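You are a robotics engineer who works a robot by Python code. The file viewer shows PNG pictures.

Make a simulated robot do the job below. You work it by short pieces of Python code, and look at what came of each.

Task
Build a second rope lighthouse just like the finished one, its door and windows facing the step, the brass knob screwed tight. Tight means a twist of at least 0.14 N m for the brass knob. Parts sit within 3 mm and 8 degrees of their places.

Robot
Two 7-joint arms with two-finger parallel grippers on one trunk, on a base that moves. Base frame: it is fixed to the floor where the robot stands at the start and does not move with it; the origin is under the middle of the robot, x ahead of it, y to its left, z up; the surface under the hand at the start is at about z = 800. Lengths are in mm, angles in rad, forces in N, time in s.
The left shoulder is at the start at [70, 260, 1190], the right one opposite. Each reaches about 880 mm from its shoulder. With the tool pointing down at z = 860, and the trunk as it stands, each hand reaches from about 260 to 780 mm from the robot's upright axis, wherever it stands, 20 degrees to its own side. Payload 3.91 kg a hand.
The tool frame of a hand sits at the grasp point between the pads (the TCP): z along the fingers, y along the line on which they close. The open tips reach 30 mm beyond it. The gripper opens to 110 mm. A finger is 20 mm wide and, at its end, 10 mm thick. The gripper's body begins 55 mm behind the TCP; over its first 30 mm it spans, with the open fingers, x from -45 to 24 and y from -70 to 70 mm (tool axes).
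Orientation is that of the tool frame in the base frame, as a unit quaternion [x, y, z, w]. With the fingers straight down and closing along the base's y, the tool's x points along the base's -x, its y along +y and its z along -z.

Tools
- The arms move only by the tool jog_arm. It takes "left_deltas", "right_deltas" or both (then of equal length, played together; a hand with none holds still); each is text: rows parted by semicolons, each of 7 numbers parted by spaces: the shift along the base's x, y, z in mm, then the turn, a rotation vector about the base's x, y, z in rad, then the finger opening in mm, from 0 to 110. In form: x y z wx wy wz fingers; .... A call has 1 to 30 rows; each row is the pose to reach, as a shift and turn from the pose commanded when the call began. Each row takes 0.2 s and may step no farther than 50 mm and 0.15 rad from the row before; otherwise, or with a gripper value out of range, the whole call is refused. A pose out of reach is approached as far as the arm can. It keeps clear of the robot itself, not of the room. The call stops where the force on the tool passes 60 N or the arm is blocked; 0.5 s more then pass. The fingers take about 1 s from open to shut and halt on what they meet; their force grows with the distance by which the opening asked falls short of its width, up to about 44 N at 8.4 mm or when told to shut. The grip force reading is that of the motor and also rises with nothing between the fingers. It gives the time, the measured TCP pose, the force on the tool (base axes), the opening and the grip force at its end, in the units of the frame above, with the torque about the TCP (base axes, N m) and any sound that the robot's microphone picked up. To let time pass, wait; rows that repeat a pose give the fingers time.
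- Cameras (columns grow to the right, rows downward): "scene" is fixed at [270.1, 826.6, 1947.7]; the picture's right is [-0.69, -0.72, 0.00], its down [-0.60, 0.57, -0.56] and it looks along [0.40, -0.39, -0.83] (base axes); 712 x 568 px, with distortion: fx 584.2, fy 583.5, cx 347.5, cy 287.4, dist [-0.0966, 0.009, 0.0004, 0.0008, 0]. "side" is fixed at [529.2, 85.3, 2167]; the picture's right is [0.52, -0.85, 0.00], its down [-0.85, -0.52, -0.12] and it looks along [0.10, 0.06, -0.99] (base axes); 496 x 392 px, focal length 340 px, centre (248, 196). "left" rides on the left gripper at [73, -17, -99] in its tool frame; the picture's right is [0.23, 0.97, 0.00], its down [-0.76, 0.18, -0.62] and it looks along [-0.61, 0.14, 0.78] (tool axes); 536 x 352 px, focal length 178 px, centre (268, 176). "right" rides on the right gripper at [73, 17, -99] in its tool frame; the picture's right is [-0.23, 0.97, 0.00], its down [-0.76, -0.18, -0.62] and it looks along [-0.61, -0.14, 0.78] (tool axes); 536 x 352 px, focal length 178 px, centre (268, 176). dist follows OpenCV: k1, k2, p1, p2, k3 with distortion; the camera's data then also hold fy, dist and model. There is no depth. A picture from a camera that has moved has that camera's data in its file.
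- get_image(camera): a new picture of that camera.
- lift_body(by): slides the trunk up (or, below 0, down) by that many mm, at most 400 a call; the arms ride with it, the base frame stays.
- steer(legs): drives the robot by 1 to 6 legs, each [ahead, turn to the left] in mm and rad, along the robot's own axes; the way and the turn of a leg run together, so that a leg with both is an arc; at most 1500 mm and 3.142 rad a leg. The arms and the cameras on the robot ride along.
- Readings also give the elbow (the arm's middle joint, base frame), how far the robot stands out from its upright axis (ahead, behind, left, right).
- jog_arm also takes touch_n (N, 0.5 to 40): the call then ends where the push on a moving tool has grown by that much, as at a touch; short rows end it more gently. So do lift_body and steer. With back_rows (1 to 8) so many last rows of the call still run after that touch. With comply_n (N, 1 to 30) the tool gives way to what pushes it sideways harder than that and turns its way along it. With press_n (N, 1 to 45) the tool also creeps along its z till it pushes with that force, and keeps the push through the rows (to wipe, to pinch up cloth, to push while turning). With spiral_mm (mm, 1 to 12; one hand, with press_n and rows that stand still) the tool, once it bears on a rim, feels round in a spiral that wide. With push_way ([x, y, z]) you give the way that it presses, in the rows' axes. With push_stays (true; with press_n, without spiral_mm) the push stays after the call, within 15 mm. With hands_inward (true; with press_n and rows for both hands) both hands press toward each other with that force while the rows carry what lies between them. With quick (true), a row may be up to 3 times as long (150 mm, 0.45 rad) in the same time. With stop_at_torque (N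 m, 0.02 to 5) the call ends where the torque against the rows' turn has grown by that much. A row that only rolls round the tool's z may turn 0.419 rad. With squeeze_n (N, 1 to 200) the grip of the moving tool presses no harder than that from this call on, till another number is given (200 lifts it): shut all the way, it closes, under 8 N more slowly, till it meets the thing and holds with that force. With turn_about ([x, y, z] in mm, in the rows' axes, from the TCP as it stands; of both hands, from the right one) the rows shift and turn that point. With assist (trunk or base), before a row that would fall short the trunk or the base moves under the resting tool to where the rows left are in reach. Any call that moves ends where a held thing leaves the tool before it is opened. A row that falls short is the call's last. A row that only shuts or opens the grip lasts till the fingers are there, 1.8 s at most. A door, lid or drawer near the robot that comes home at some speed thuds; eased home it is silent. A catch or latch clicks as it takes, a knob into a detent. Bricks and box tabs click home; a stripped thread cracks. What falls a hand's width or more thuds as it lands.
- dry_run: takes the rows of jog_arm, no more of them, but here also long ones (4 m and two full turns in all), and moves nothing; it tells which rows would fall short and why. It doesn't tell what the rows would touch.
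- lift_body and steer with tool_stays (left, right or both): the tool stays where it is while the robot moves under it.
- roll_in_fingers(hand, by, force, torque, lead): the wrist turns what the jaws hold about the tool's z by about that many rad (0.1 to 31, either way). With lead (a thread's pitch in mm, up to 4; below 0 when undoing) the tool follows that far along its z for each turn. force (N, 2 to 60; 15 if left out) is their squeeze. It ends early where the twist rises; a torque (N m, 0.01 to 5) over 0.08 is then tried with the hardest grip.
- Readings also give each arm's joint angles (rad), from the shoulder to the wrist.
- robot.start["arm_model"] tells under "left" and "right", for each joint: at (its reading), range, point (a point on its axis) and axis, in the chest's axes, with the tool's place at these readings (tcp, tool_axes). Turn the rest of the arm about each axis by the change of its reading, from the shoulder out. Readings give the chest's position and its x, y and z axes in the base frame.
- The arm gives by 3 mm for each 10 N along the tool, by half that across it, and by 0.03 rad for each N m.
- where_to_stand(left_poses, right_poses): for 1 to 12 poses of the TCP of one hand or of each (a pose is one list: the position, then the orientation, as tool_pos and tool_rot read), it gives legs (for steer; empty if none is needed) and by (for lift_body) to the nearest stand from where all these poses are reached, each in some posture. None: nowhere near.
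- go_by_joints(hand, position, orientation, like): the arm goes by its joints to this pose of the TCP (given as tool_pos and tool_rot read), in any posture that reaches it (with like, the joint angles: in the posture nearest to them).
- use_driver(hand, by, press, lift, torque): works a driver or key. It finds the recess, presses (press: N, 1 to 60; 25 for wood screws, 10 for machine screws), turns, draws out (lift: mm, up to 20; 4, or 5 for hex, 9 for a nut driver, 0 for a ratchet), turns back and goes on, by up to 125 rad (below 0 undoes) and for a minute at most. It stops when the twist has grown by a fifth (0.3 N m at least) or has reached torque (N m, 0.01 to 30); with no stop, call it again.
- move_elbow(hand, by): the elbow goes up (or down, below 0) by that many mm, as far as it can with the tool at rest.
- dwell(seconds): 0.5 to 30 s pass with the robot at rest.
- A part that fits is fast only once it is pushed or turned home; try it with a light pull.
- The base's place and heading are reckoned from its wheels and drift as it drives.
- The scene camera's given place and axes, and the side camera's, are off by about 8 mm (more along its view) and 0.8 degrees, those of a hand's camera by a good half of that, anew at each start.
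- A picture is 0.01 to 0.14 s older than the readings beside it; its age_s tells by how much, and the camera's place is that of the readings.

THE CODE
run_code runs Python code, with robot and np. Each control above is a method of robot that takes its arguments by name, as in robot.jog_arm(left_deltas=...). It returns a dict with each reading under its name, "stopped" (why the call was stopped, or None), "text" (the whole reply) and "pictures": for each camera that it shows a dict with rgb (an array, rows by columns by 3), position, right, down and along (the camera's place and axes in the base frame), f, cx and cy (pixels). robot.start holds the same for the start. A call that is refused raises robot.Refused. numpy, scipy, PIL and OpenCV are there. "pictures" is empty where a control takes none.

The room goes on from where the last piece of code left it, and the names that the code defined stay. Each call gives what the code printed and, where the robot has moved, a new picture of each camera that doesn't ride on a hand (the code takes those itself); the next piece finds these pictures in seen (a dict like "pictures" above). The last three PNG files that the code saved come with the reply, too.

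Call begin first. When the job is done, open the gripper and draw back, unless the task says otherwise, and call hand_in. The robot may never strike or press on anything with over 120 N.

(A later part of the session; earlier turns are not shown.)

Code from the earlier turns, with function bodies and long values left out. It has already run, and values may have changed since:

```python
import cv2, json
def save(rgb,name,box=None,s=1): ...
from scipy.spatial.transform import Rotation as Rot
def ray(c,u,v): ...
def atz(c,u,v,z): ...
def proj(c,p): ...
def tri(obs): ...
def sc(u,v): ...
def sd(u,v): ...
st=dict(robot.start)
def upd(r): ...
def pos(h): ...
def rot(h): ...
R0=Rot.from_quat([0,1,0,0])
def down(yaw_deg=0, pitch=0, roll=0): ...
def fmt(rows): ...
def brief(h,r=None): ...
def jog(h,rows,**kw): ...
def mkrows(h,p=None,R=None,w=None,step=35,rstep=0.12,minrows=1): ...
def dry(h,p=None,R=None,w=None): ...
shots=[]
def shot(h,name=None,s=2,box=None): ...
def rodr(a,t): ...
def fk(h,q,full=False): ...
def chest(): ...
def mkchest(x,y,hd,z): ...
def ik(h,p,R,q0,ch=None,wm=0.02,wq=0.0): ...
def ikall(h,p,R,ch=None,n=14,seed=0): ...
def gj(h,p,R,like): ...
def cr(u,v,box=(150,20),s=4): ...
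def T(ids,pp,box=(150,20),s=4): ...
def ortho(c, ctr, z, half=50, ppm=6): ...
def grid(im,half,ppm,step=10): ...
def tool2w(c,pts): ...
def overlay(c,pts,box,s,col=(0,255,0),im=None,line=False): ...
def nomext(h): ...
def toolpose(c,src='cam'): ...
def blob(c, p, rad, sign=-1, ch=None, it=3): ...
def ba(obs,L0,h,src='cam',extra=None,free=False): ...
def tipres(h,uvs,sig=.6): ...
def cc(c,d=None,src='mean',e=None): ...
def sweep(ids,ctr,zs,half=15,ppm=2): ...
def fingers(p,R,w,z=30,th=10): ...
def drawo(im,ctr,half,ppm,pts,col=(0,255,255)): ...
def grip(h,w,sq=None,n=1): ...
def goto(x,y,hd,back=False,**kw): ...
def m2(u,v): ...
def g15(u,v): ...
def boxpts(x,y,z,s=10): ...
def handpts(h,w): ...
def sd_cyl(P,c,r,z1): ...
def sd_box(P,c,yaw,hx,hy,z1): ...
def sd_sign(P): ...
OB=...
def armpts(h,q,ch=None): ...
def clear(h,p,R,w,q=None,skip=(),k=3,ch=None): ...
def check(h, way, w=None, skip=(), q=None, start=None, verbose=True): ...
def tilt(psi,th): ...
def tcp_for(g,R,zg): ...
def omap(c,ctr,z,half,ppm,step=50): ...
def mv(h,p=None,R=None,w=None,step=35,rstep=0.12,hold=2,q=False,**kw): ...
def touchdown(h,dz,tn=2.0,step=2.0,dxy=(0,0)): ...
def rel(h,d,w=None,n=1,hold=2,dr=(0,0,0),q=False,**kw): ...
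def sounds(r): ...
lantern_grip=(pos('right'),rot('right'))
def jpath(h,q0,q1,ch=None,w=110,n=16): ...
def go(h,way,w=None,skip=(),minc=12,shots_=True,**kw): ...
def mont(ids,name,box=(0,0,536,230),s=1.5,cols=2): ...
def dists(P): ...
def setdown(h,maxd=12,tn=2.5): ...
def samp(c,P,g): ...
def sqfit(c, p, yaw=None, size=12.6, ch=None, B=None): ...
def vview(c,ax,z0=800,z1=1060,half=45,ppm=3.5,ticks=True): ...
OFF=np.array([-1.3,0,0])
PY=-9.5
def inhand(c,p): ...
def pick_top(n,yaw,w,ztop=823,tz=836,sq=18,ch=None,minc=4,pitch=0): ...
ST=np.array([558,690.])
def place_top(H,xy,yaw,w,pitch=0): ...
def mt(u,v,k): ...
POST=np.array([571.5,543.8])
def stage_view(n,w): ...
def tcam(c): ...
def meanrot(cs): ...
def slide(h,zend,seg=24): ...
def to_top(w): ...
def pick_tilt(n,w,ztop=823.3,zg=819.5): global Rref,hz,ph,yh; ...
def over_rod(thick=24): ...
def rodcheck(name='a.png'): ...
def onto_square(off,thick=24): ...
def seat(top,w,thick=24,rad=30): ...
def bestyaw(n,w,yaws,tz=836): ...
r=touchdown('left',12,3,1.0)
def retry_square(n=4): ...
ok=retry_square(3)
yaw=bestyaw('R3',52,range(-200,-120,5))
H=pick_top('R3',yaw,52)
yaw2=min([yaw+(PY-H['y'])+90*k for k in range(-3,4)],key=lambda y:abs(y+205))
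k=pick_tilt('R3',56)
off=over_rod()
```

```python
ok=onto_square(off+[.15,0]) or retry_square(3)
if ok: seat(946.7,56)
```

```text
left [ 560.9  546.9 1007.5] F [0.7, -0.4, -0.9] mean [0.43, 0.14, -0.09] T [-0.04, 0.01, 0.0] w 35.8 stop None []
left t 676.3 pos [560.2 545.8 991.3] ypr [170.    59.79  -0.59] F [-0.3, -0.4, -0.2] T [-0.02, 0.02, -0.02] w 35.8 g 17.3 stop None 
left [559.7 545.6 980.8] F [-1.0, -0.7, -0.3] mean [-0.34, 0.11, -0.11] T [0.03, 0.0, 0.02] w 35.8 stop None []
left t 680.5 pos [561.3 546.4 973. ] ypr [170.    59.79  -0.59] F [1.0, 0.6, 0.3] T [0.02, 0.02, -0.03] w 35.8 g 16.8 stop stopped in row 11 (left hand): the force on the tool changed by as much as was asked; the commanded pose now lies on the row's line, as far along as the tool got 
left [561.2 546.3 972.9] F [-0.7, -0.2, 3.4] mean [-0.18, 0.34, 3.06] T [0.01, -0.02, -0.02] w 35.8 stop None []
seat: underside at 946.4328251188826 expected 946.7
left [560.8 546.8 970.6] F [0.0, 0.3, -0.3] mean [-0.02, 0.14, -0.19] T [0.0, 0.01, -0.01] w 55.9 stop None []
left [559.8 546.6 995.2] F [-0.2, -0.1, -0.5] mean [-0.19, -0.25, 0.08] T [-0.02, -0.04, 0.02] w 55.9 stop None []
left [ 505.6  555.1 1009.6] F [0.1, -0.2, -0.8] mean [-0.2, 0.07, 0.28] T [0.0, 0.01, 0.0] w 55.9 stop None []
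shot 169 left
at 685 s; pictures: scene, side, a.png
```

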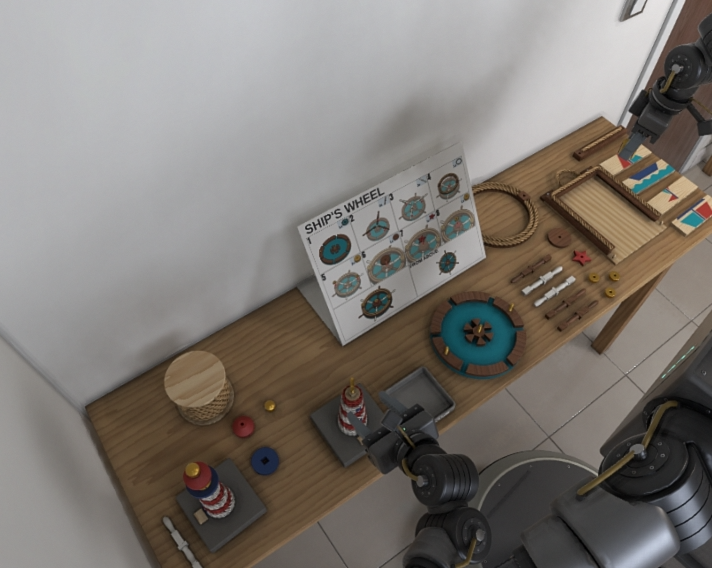

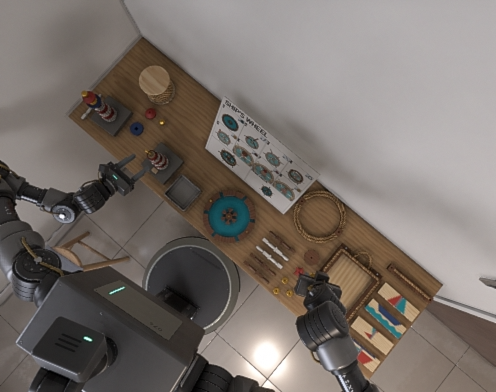

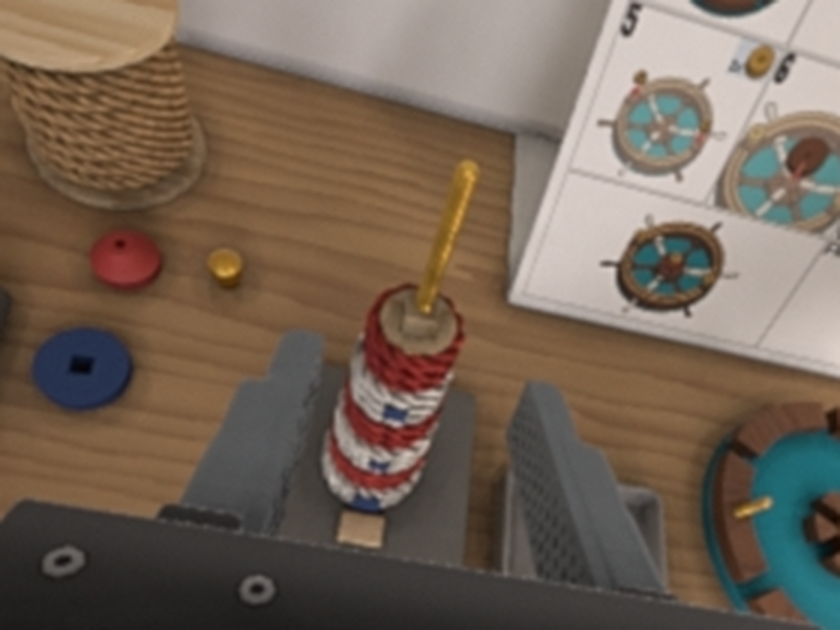

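```python
OB['blue']=('c',[638.3,719.2],27,809)
to_top(68)
yaw=bestyaw('blue',68,range(-275,-175,5),832)
a=go('left',[([610,700,920],down(-220)),([637,719,885],down(yaw))],w=68,q=True)
c=cc(a[-1]); print(sqfit(c,blob(c,[637,719,807.5],7,-1,2)[1],ch=2))
mont([a[-1]],'a.png',(130,0,410,220),3,1)
```

```text
[ 495.   690.  1009.6] ikerr 0.0 margin 0.09 [ 0.53  1.63 -1.54  2.25  0.53 -0.42 -1.95] [(('fing', 'stack'), 27.9), (('fing', 'post'), 34.2), (('body', 'post'), 103.6)]
[525. 690. 960.] ikerr 0.1 margin 0.31 [ 0.84  1.44 -1.25  2.09 -0.72 -0.46 -1.32] [(('fing', 'stack'), 71.3), (('body', 'stack'), 86.1), (('fing', 'post'), 91.8)]
[560. 690. 950.] ikerr 0.0 margin 0.13 [ 1.4   1.06 -1.66  1.66 -1.34 -0.1  -1.14] [(('body', 'stack'), 54.5), (('body', 'fin'), 58.9), (('fing', 'stack'), 61.9)]
left t 687.0 pos [ 495.6  691.6 1008.1] ypr [170.46  59.56  -0.04] F [0.7, -0.4, 0.3] T [0.06, -0.02, 0.0] w 67.9 g 0.0 stop None 
left t 688.6 pos [525.4 687.8 960.6] ypr [170.56  30.35  -0.18] F [0.6, 0.1, 0.9] T [0.0, 0.03, 0.0] w 67.9 g 0.0 stop None 
left t 690.5 pos [558.2 690.4 950.2] ypr [170.48  -0.12  -0.1 ] F [0.4, -0.4, 0.0] T [0.04, 0.0, 0.02] w 67.9 g 0.0 stop None 
[1.405, 1.07, -1.658, 1.662, -1.347, -0.099, -1.138] [360.4, 800.7, 1271.2]
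[([(18.6, 'fing', 'roof'), (21.9, 'fing', 'fplate')], -250), ([(18.1, 'fing', 'fplate'), (22.0, 'fing', 'roof')], -245), ([(15.7, 'fing', 'roof'), (26.0, 'fing', 'fplate')], -255), ([(14.6, 'fing', 'fplate'), (26.0, 'fing', 'roof')], -240), ([(13.6, 'fing', 'roof'), (28.0, 'wrist', 'fin')], -260)]
[610. 700. 920.] ikerr 0.0 margin 0.23 [ 1.5   0.92 -1.92  1.39 -1.16  0.03 -1.77] [(('body', 'fin'), 25.2), (('body', 'stack'), 51.3), (('wrist', 'fin'), 58.4)]
[637. 719. 885.] ikerr 0.0 margin 0.37 [ 1.46  0.82 -2.04  1.16 -1.03  0.14 -2.39] [(('body', 'fin'), 26.5), (('wrist', 'fin'), 30.5), (('fing', 'fplate'), 39.1)]
shot 170 left
shot 171 left
[1.407, 0.833, -1.922, 1.14, -1.089, 0.086, -2.426] [424.4, 742.8, 1258.0]
(array([636.87, 719.23, 807.5 ]), np.float64(-2.8170612630036644), np.float64(12.218686392321572), np.float64(0.042931302545066025))
at 694 s; pictures: scene, side, a.png
```

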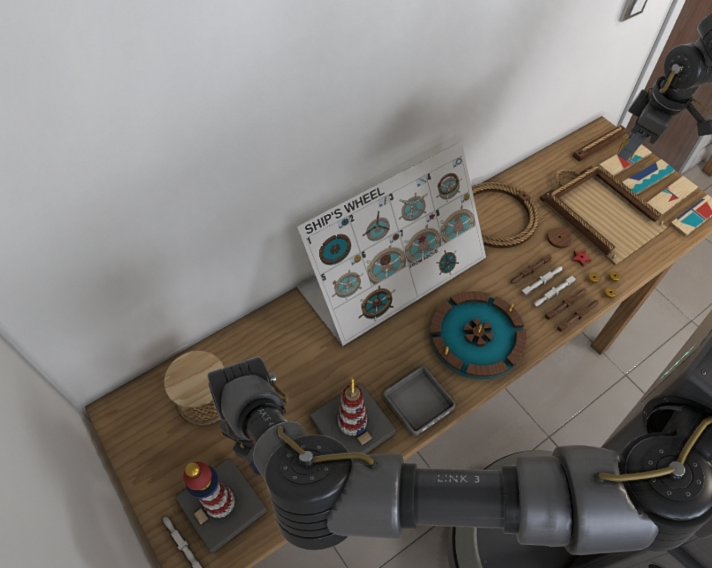

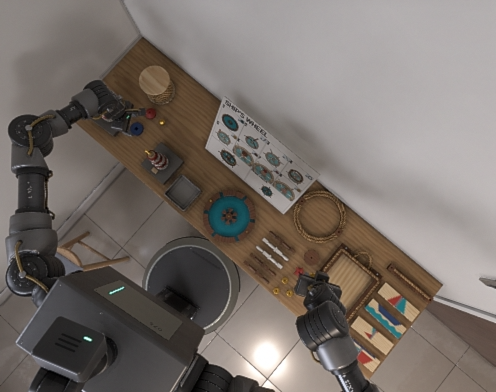

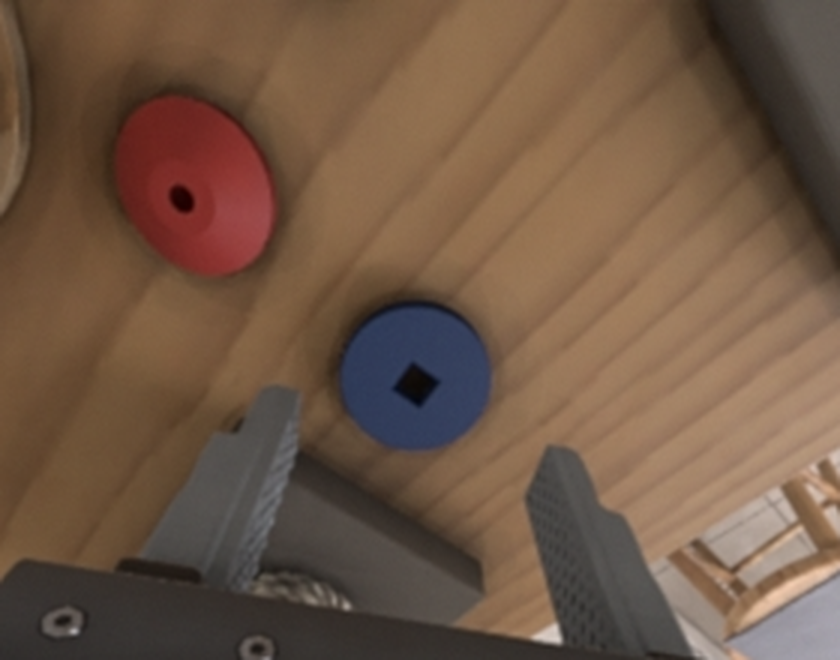

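```python
R=down(yaw)
mv('left',[637,719.2,840],R,step=10,touch_n=3.5)
c=cc(shot('left')); p,y,s,e=sqfit(c,[637,719.2,807.5],-2.8,ch=2); off=p-c['tp']; off[2]=0; print(off,y,s,e)
rel('left',off*.9+[0,0,-2])
r=touchdown('left',12,2.5,1.0); ztab=pos('left')[2]
rel('left',[0,0,1.0],hold=3)
c0=cc(shot('left')); p,y,s,e=sqfit(c0,p,y,ch=2); print(p,y,s,e,inhand(c0,p))
grip('left',0,20,2); c=cc(shot('left')); Rref=meanrot([c0,c]); hz=807.7-(c0['tp'][2]+c['tp'][2])/2
ph,yh,s,e=sqfit(tcam(c),np.r_[(p-c0['tp'])[:2],hz],y,ch=2); print('in hand',ph,yh,s,e)
OB.pop('blue'); rel('left',[0,0,40],n=5)
c1=shot('left'); print('lifted',sqfit(tcam(c1),ph,yh,ch=2))
mont([c['id'],c1['id']],'a.png',(190,70,350,200),4)
```

```text
left t 696.3 pos [637.4 719.4 838.9] ypr [110.2    0.29   0.22] F [0.9, 0.3, -0.1] T [0.01, 0.03, -0.03] w 67.9 g 0.0 stop None 
shot 172 left
[-0.24 -0.05  0.  ] -2.810212550467162 12.480306162454642 0.05623620107003734
left [636.7 720.4 836.4] F [0.6, 1.2, -0.3] mean [0.04, -0.3, -0.04] T [0.03, 0.0, -0.01] w 67.9 stop None []
left t 699.5 pos [637.5 719.8 830.7] ypr [110.2    0.23   0.12] F [-0.1, 0.7, 0.1] T [0.01, -0.02, 0.02] w 67.9 g 0.0 stop stopped in row 10 (left hand): the force on the tool changed by as much as was asked; the commanded pose now lies on the row's line, as far along as the tool got 
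left [637.5 721.  832.1] F [0.6, -0.1, -1.2] mean [0.14, 0.11, -0.34] T [0.0, 0.04, 0.01] w 67.9 stop None []
shot 173 left
[637.17 719.22 807.5 ] -2.9206700980457514 12.447211128088862 0.05369302776430991 [ 0.14  0.44 23.14]
left t 702.0 pos [637.6 720.7 832.5] ypr [110.2    0.29   0.22] F [-0.7, 0.4, 0.3] T [0.03, -0.02, 0.0] w 52.8 g 17.0 stop None 
shot 174 left
in hand [ -0.62  -0.03 -23.12] -2.394178345994919 12.491649663150088 0.051139635030396965
left [638.2 718.8 870.9] F [-0.5, 0.1, -0.3] mean [-0.42, 0.41, -0.15] T [-0.01, 0.0, 0.07] w 52.8 stop None []
shot 175 left
lifted (array([ -0.68,  -0.27, -23.12]), np.float64(-4.020226520810565), np.float64(12.6530280775326), np.float64(0.5646420338360529))
at 704 s; pictures: scene, side, a.png
```

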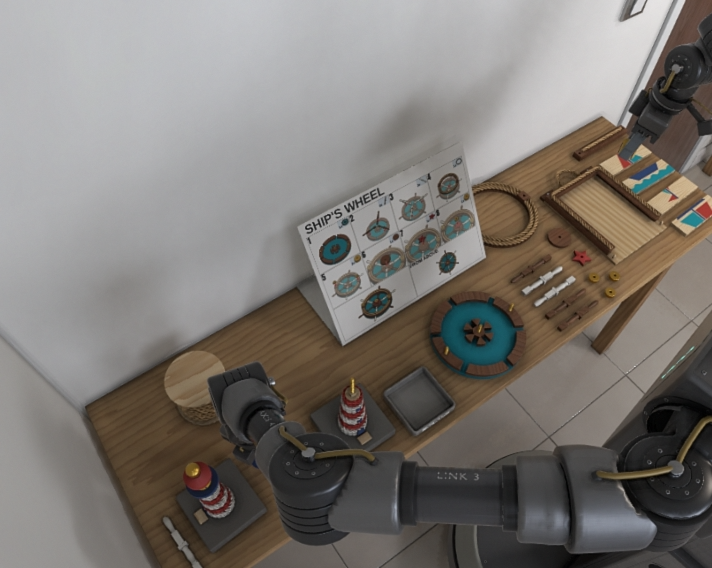

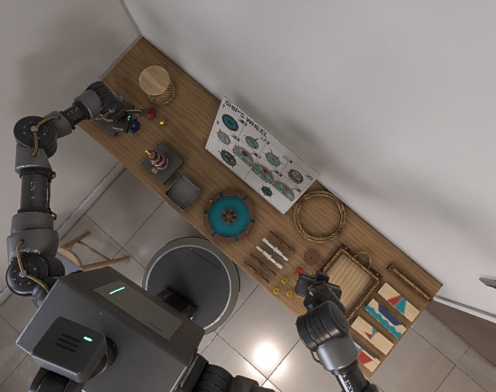

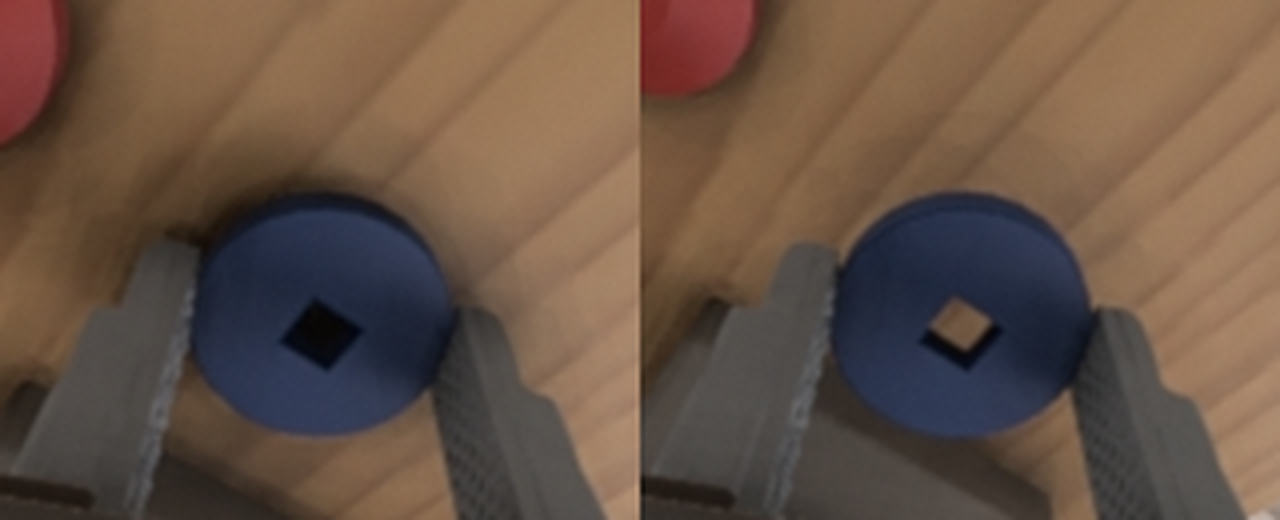

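```python
def rodfit(c,ctr,ztip,rad=2.45):
    tc=tcam(c); d=np.array(ctr[:2])-tc['position'][:2]; d/=np.linalg.norm(d)
    im=ortho(tc,ctr,ztip,8,16).astype('float32'); yel=cv2.GaussianBlur(im[...,0]*.5+im[...,1]*.5-im[...,2],(0,0),3)
    j,i=np.meshgrid(np.arange(-70,71),np.arange(-70,71)); r=np.hypot(i,j)/16; far=(-i*d[0]-j*d[1])>-8
    A=(r<rad-.1)&(r>1.3)&far; B=(r>rad+.1)&(r<3.5)&far
    m=cv2.filter2D(yel,-1,(A/A.sum()-B/B.sum()).astype('float32')); m[:60]=m[-60:]=m[:,:60]=m[:,-60:]=-99; v,u=np.unravel_index(m.argmax(),m.shape)
    return np.array([8-(v+.5)/16,8-(u+.5)/16]),(u,v)
def rodcheck(name='a.png'):
    rel('left',[0,0,0],hold=3,q=True)
    c=shot('left'); cw=cc(c); tc=tcam(c); ztip=1032.3-cw['tp'][2]
    off,(u,v)=rodfit(c,ph,ztip); print('rod tip off',off,'tp',cw['tp'],'by pose',POST-cw['tp'][:2]-ph[:2])
    g=grid(ortho(tc,ph,ztip,15,16),15,16,5); cv2.circle(g,(int(u+112),int(v+112)),40,(255,0,255),1)
    save(np.hstack([grid(ortho(tc,ph,ph[2],15,16),15,16,5),g,cv2.resize(c['rgb'][60:210,195:345],(480,480),interpolation=cv2.INTER_CUBIC)]),name); return off
Rz=Rot.from_euler('z',PY+90-(-2.65),degrees=True); Rref=Rz*Rref; ph=Rz.apply(ph); yh=PY
zt=1032.3-hz+8; print(zt)
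go('left',[([600,700,930],down(-240)),([560,690,1000],down(-200)),([560,650,zt+15],Rref),(np.r_[POST-ph[:2],zt+12],Rref)],w=0,q=True,shots_=False,minc=8)
c=cc(shot('left','b.png',4,(190,60,350,210))); off=POST-ph[:2]-c['tp'][:2]; print(off)
rel('left',[off[0]*.7,off[1]*.7,-7],n=2)
r=touchdown('left',16,3,2.0)
if not r['stopped']:
    r=touchdown('left',pos('left')[2]-1022,3,4.0)
    off=rodcheck()
```

```text
1063.417887854291
[600. 700. 930.] ikerr 0.0 margin 0.31 [ 1.52  0.95 -1.94  1.45 -1.16  0.02 -2.09] [(('body', 'fin'), 33.6), (('wrist', 'fin'), 43.7), (('fing', 'fplate'), 67.3)]
[ 560.  690. 1000.] ikerr 0.0 margin 0.21 [ 1.75  1.06 -2.03  1.74 -1.26  0.04 -1.23] [(('body', 'fin'), 33.9), (('body', 'post'), 67.4), (('body', 'stack'), 69.9)]
[ 560.    650.   1078.42] ikerr 0.0 margin 0.16 [ 2.02  0.99 -2.14  1.88 -1.31  0.17 -0.47] [(('body', 'post'), 76.0), (('fing', 'post'), 86.2), (('body', 'fin'), 86.3)]
[ 571.55  544.42 1075.42] ikerr 0.0 margin 0.21 [ 2.    0.74 -2.15  1.96 -1.19  0.18 -0.16] [(('fing', 'post'), 11.4), (('fing', 'stack'), 73.6), (('body', 'post'), 96.4)]
[1.97, 0.756, -2.101, 1.965, -1.222, 0.164, -0.159] [430.6, 725.6, 1410.9]
shot 176 left
[ 0.06 -0.68]
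left [ 572.4  543.7 1067.4] F [0.0, 0.1, 0.4] mean [0.01, -0.01, -0.43] T [0.01, -0.02, -0.01] w 52.8 stop None []
left t 712.8 pos [ 572.8  543.5 1051.2] ypr [-166.67    0.63    0.54] F [-0.7, 0.3, -0.4] T [-0.01, 0.01, -0.01] w 52.8 g 17.2 stop None 
left t 714.9 pos [ 571.7  543.  1021.9] ypr [-166.67    0.53    0.41] F [-0.3, 0.3, -1.1] T [0.03, -0.02, 0.01] w 52.8 g 17.2 stop None 
shot 177 left
rod tip off [-0.41  1.34] tp [ 572.02  542.89 1021.98] by pose [-0.47  1.53]
at 716 s; pictures: scene, side, b.png, a.png
```

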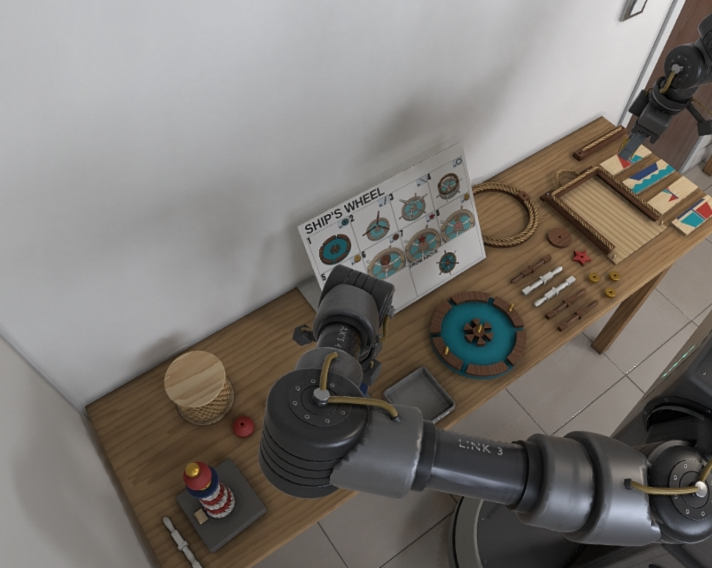

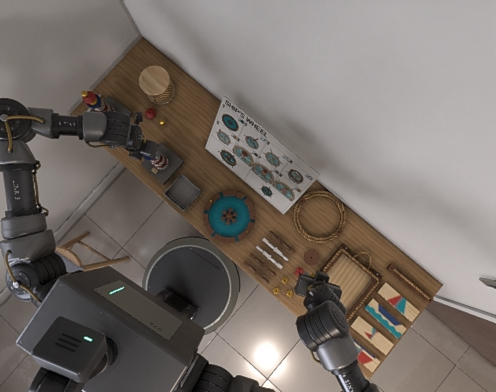

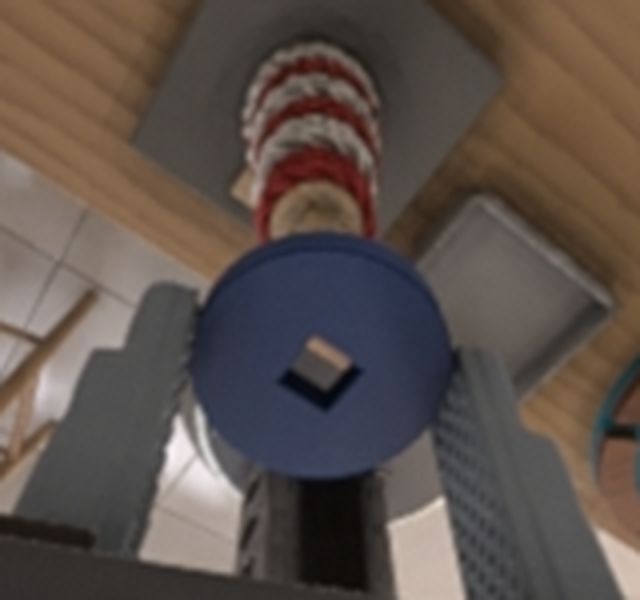

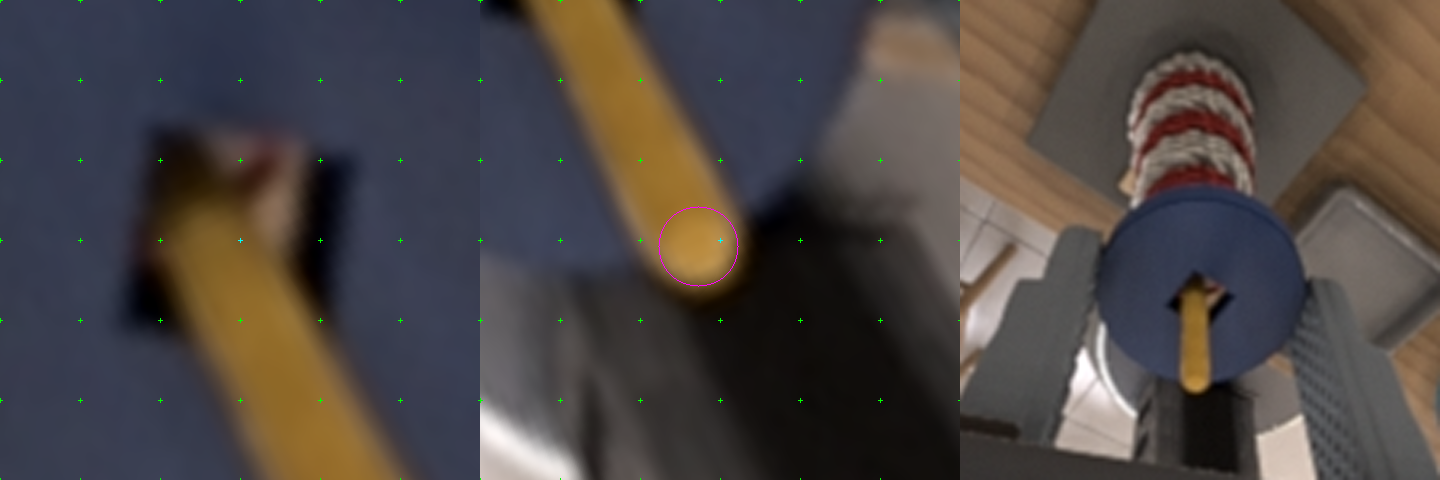

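```python
rel('left',[off[0],off[1],-9],n=3,hold=3)
off=rodcheck('b.png')
rel('left',[off[0],off[1],-1.5],hold=3)
r=touchdown('left',14,2.5,1.0); print('underside',pos('left')[2]+hz-8)
off=rodcheck()
```

```text
left [ 570.6  544.9 1014.3] F [0.0, 0.6, 0.5] mean [-0.28, 0.25, -0.08] T [-0.02, 0.03, -0.01] w 52.8 stop None []
shot 178 left
rod tip off [ 0.41 -0.34] tp [ 570.78  544.87 1013.42] by pose [ 0.77 -0.45]
left [ 571.3  546.2 1014. ] F [0.5, 0.8, -0.4] mean [0.1, 0.13, -0.09] T [0.02, -0.02, -0.01] w 52.8 stop None []
left t 721.1 pos [ 571.   544.7 1005.2] ypr [-166.67    0.63    0.54] F [-0.3, 0.8, 1.1] T [-0.02, -0.02, -0.01] w 52.8 g 17.0 stop stopped in row 9 (left hand): the force on the tool changed by as much as was asked; the commanded pose now lies on the row's line, as far along as the tool got 
underside 974.0821121457091
shot 179 left
rod tip off [ 0.03 -0.09] tp [ 571.42  544.31 1005.28] by pose [0.13 0.11]
at 722 s; pictures: scene, side, b.png, a.png
```

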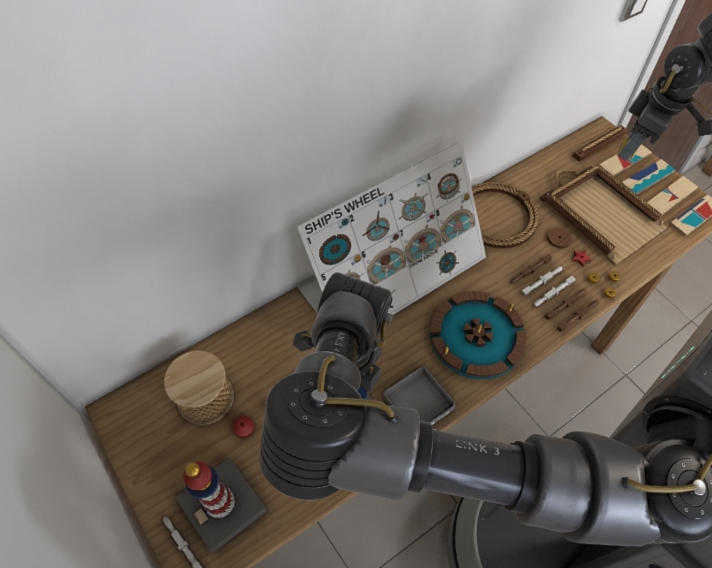

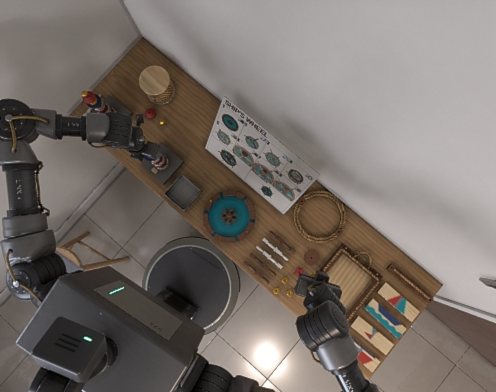

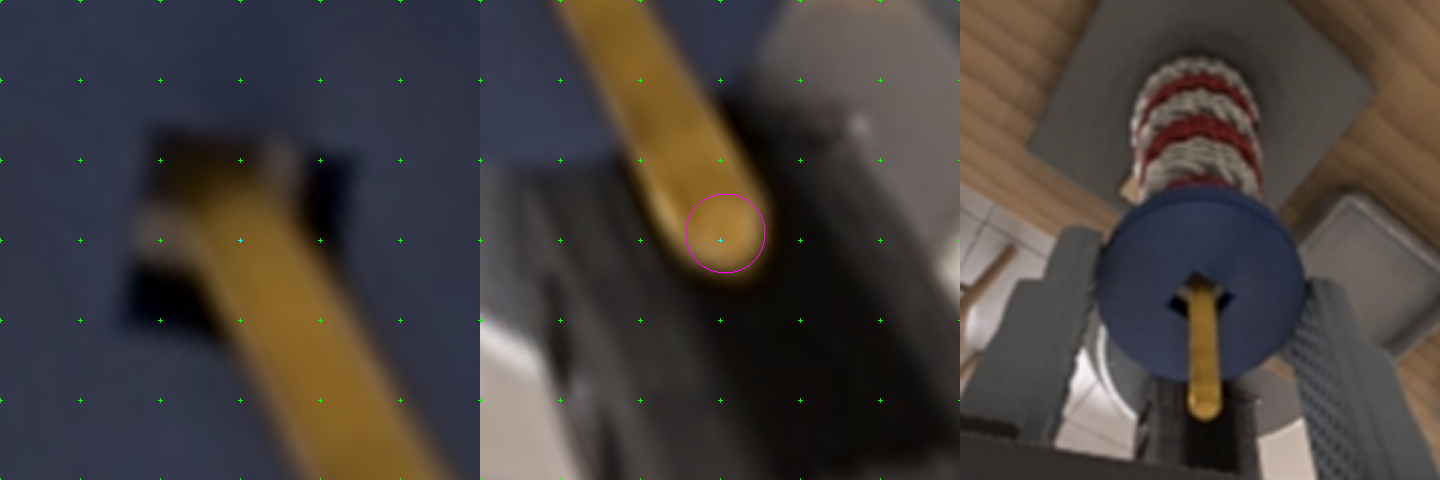

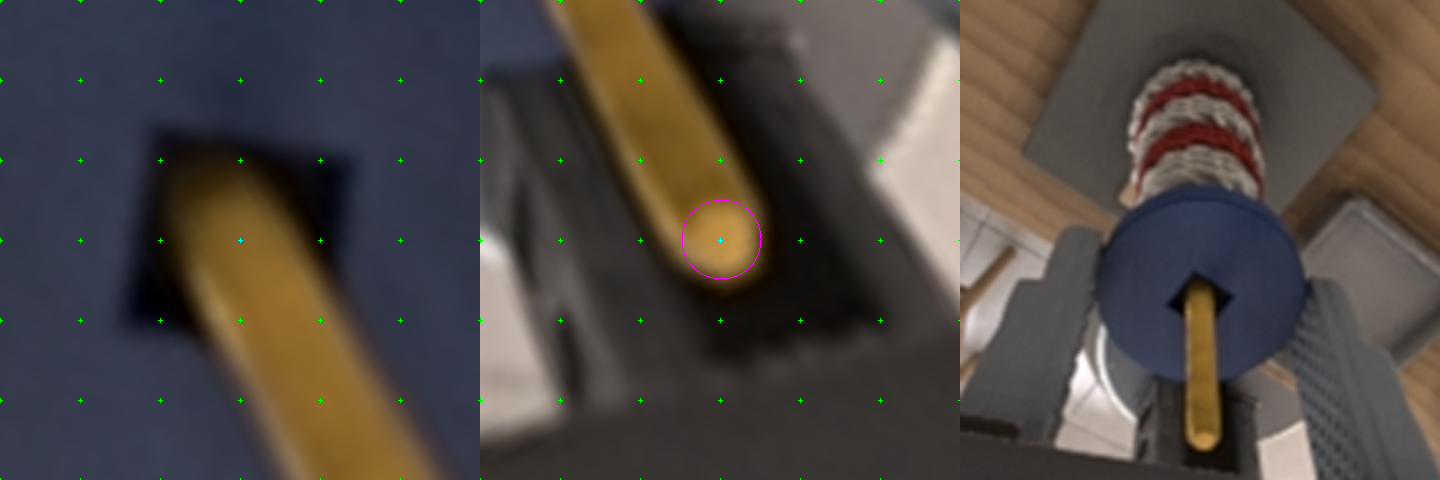

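```python
for k in range(3):
    r=rel('left',[0,0,-.6],hold=4)
    if r['left_mean force'][2]>2.5: break
print(cc(shot('left'))['tp'])
```

```text
left [ 571.   544.6 1005.4] F [-0.7, 0.8, 0.1] mean [-0.84, -0.06, -0.16] T [0.03, 0.01, 0.0] w 52.8 stop None []
left [ 571.   544.6 1005.4] F [-1.6, 0.3, 0.6] mean [-0.95, -0.02, -0.15] T [0.04, 0.03, 0.0] w 52.8 stop None []
left [ 571.3  543.9 1005.3] F [0.0, -0.2, -0.5] mean [-0.65, 0.03, 0.29] T [0.01, 0.01, -0.03] w 52.8 stop None []
shot 180 left
[ 571.42  544.13 1004.9 ]
at 725 s; pictures: scene, side
```

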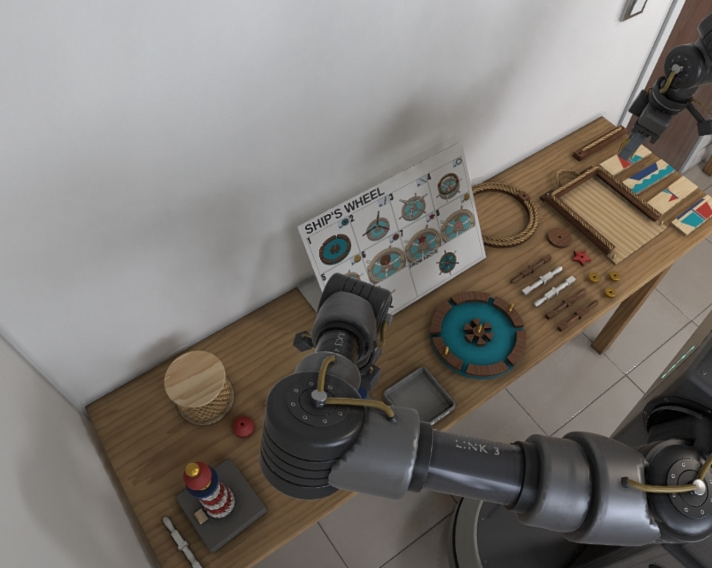

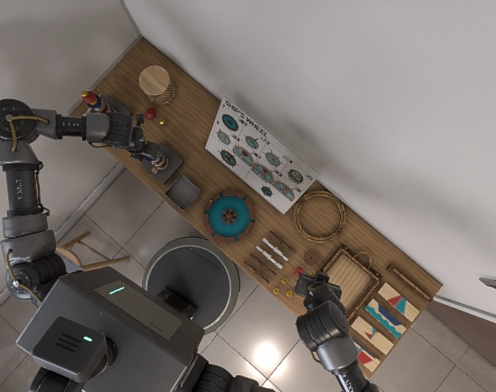

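```python
rel('left',[-.3,0,0],hold=3)
ok=setdown('left',7,2.5); print(ok,'underside',pos('left')[2]+hz-8, cc(shot('left'))['tp'])
off=rodcheck()
```

```text
left [ 571.3  543.9 1005.3] F [-0.7, 0.7, 0.1] mean [-0.51, -0.14, -0.3] T [0.03, 0.02, 0.01] w 52.8 stop None []
left t 727.8 pos [ 570.9  544.7 1001.8] ypr [-166.67    0.53    0.41] F [-0.9, -0.1, 0.7] T [-0.03, -0.05, 0.04] w 52.8 g 17.4 stop stopped in row 5 (left hand): the force on the tool changed by as much as was asked; the commanded pose now lies on the row's line, as far along as the tool got 
left [ 570.9  544.7 1001.7] F [-0.4, 0.6, 2.3] mean [-0.36, 0.46, 2.68] T [0.06, 0.06, -0.02] w 52.8 stop None []
shot 181 left
True underside 970.5821121457091 [ 570.91  544.33 1001.88]
shot 182 left
rod tip off [-0.84 -0.03] tp [ 570.92  544.33 1001.88] by pose [0.63 0.09]
at 730 s; pictures: scene, side, a.png
```

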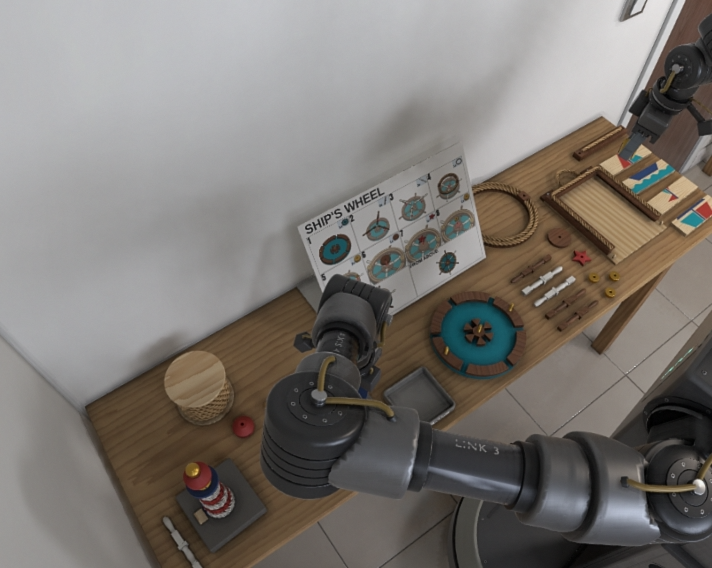

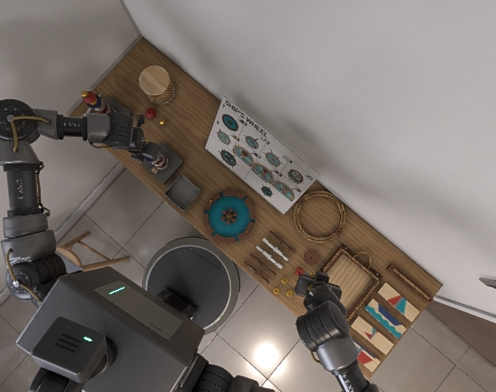

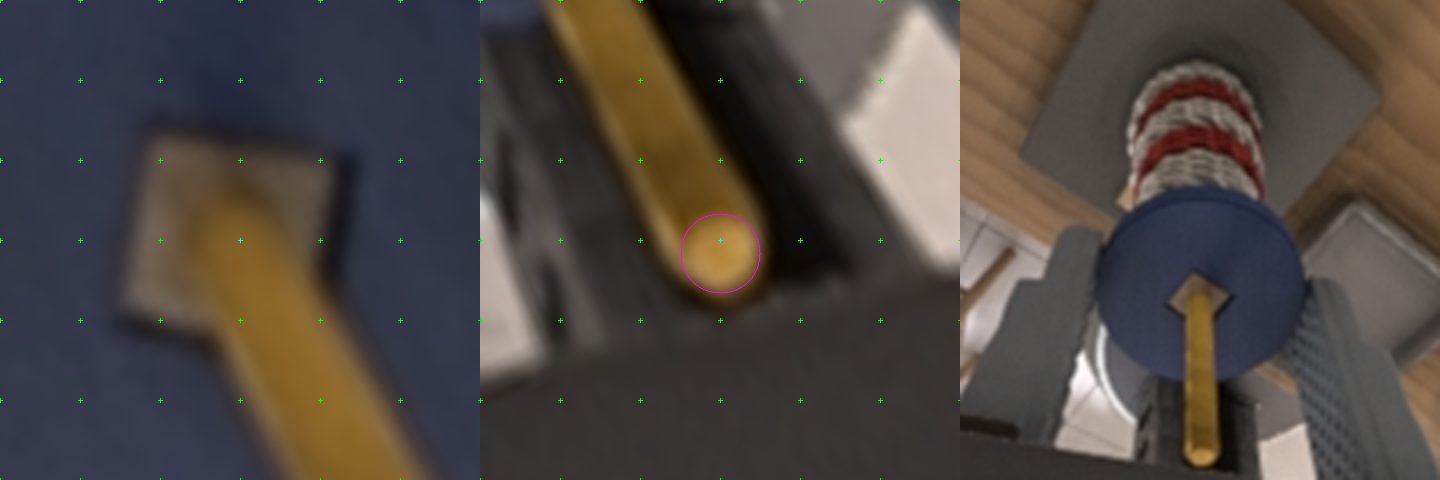

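```python
rel('left',[0,0,0.5],w=70,hold=5)
mv('left',pos('left')+[0,0,75],step=15)
OB['stack']=('c',list(POST-OFF[:2]),30,980)
c=shot('left','a.png',4,(190,40,350,210))
go('left',[([540,690,1090],down(-180)),([480,680,1090],down(-180))],shots_=False)
r=upd(robot.lift_body(by=-90)); brief('left'); brief('right'); print(st['chest position'],st['right_joint angles'])
lg=lantern_grip[1]; print((lg*R0.inv()).as_euler('ZYX',degrees=True))
for yaw in (30,50,70):
    print(yaw); check('right',[([560,150,1020],down(yaw,10)),([612,345,920],down(yaw,10)),([612,345,836],down(yaw,10))],w=46,skip=('table',))
```

```text
left [ 571.4  544.6 1001.4] F [-0.2, 1.2, -0.7] mean [0.08, -0.29, 0.16] T [0.01, -0.01, -0.02] w 69.7 stop None []
left t 733.0 pos [ 570.9  545.3 1077.3] ypr [-166.67    0.53    0.41] F [0.5, -0.2, -0.1] T [0.05, -0.04, 0.0] w 69.7 g 0.0 stop None 
shot 183 left
[ 540.  690. 1090.] ikerr 0.0 margin 0.15 [ 2.15  1.06 -2.27  1.89 -1.32  0.2  -0.8 ] [(('fing', 'post'), 16.7), (('fing', 'stack'), 70.6), (('fing', 'fin'), 96.5)]
[ 480.  680. 1090.] ikerr 0.0 margin 0.09 [ 2.22  1.18 -2.27  2.14 -1.38  0.15 -0.67] [(('fing', 'post'), 102.9), (('fing', 'stack'), 112.5), (('fing', 'fin'), 120.2)]
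left t 734.9 pos [ 540.4  690.7 1088.9] ypr [-179.89   -0.11    0.11] F [-0.1, -1.1, 0.0] T [-0.01, 0.01, 0.01] w 69.7 g 0.0 stop None 
left t 736.2 pos [ 480.2  680.2 1088.3] ypr [-179.89   -0.11   -0.  ] F [0.2, -0.4, 0.4] T [0.02, 0.01, -0.02] w 69.7 g 0.0 stop None 
[2.14, 1.194, -2.168, 2.135, -1.414, 0.14, -0.663] [303.5, 832.2, 1389.3]
left t 737.9 pos [478.5 678.7 999.3] ypr [-179.89   -0.11   -0.  ] F [-0.5, -0.3, 0.1] T [-0.02, 0.02, 0.02] w 69.7 g 0.0 stop None 
right t 737.9 pos [ 497.2 -132.2 1098.7] ypr [ 13.48 -10.08   0.2 ] F [0.5, 1.0, -0.7] T [0.0, 0.0, -0.01] w 29.5 g 12.6 stop None 
[78.5, 231.7, 1224.0] [2.327, 1.004, -2.044, 2.288, -1.353, 0.264, 2.567]
[ -8.77 -10.     0.19]
30
[ 560.  150. 1020.] ikerr 0.0 margin 0.19 [ 1.99  0.23 -1.95  1.99 -1.09  0.1   2.78] [(('fing', 'jig'), 138.7), (('fing', 'sign'), 155.0), (('body', 'sign'), 160.6)]
[612. 345. 920.] ikerr 0.0 margin 0.10 [ 1.65 -0.3  -1.9   1.16 -1.17  0.07  2.52] [(('fing', 'jig'), 45.3), (('fing', 'tray'), 61.6), (('fing', 'sign'), 91.6)]
[612. 345. 836.] ikerr 0.0 margin 0.08 [ 1.43 -0.32 -1.87  0.99 -1.16 -0.1   2.36] [(('fing', 'jig'), 11.9), (('fing', 'tray'), 19.6), (('body', 'jig'), 36.0)]
50
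[ 560.  150. 1020.] ikerr 0.0 margin 0.20 [ 1.98  0.26 -1.95  1.98 -1.05  0.13  2.4 ] [(('fing', 'jig'), 138.7), (('fing', 'sign'), 151.8), (('body', 'sign'), 154.5)]
[612. 345. 920.] ikerr 0.0 margin 0.13 [ 1.66 -0.28 -1.92  1.17 -1.11  0.12  2.18] [(('fing', 'jig'), 51.5), (('fing', 'tray'), 58.8), (('fing', 'sign'), 88.4)]
[612. 345. 836.] ikerr 0.0 margin 0.10 [ 1.45 -0.3  -1.91  1.01 -1.1  -0.02  2.02] [(('fing', 'tray'), 12.8), (('fing', 'jig'), 25.1), (('body', 'jig'), 36.2)]
70
[ 560.  150. 1020.] ikerr 0.0 margin 0.21 [ 1.96  0.28 -1.95  1.95 -1.03  0.19  2.01] [(('fing', 'jig'), 138.7), (('fing', 'sign'), 152.5), (('body', 'sign'), 156.8)]
[612. 345. 920.] ikerr 0.0 margin 0.14 [ 1.66 -0.26 -1.94  1.16 -1.07  0.2   1.82] [(('fing', 'jig'), 54.7), (('fing', 'tray'), 57.8), (('fing', 'sign'), 89.1)]
[612. 345. 836.] ikerr 0.0 margin 0.11 [ 1.46 -0.29 -1.93  1.   -1.06  0.07  1.67] [(('fing', 'tray'), 10.6), (('fing', 'jig'), 34.2), (('body', 'jig'), 38.2)]
at 738 s; pictures: scene, side, a.png
```

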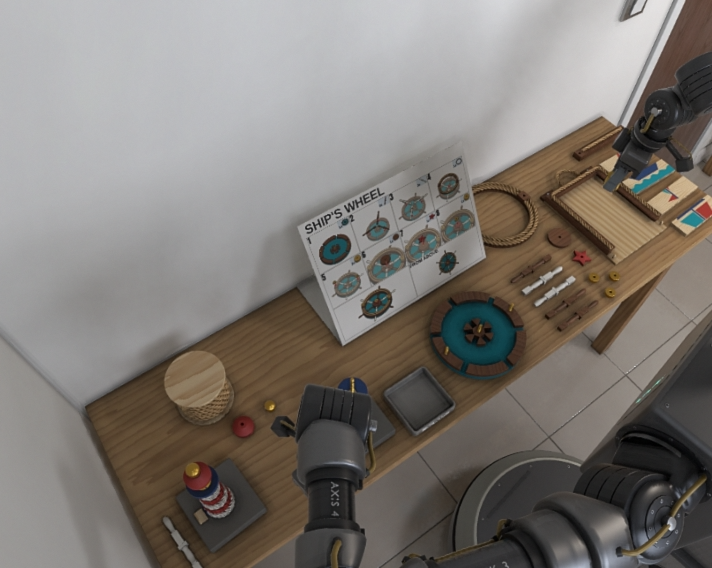

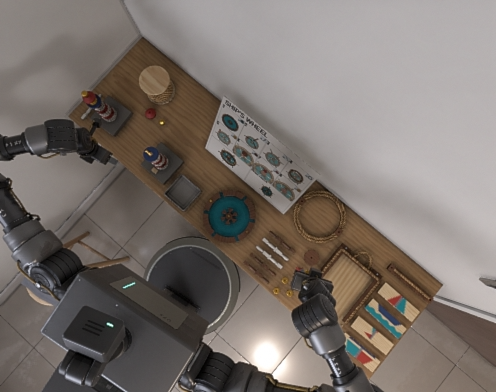

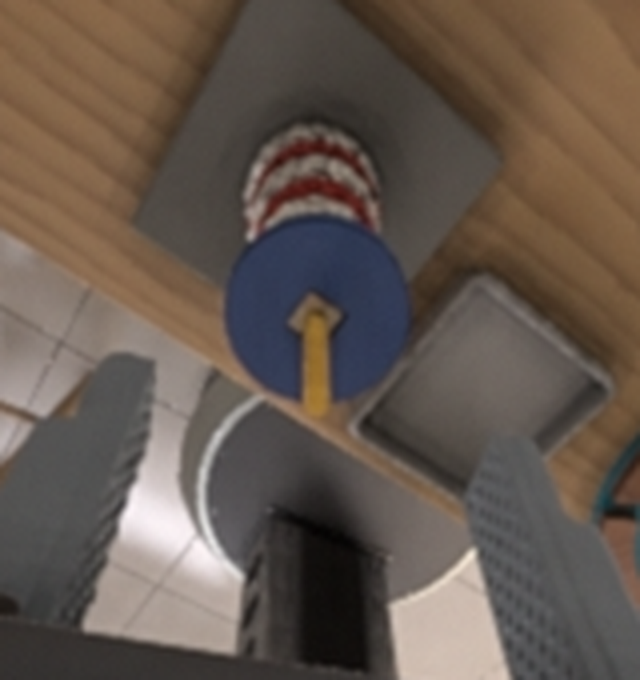

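```python
R=down(60,10)
a=go('right',[([530,0,1060],down(45,10)),([570,170,1000],R),([622,343,920],R),([622,343,870],R)],w=0,q=True)
mont([27,a[-1]],'a.png',(150,20,400,230),3)
print(clear('right',np.array([622,343,836.]),R,46,skip=('table',)))
```

```text
[ 530.    0. 1060.] ikerr 0.0 margin 0.21 [ 2.14  0.67 -2.01  2.22 -1.11  0.19  2.31] [(('body', 'sign'), 181.2), (('fing', 'sign'), 192.3), (('fing', 'jig'), 192.9)]
[ 570.  170. 1000.] ikerr 0.0 margin 0.33 [ 1.91  0.22 -1.95  1.89 -1.04  0.13  2.19] [(('fing', 'jig'), 118.7), (('body', 'sign'), 139.6), (('fing', 'sign'), 155.9)]
[622. 343. 920.] ikerr 0.0 margin 0.13 [ 1.66 -0.27 -1.93  1.12 -1.09  0.18  1.96] [(('fing', 'jig'), 53.7), (('fing', 'tray'), 76.0), (('body', 'sign'), 82.1)]
[622. 343. 870.] ikerr 0.0 margin 0.11 [ 1.54 -0.29 -1.94  1.04 -1.08  0.1   1.89] [(('fing', 'table'), 38.7), (('fing', 'jig'), 40.2), (('fing', 'tray'), 51.4)]
shot 184 right
shot 185 right
shot 186 right
shot 187 right
[1.613, -0.328, -2.115, 1.07, -0.925, 0.223, 2.012] [496.4, 109.2, 1223.2]
[(21.1, 'fing', 'tray'), (34.5, 'fing', 'jig'), (38.7, 'body', 'jig')]
at 745 s; pictures: scene, side, a.png
```

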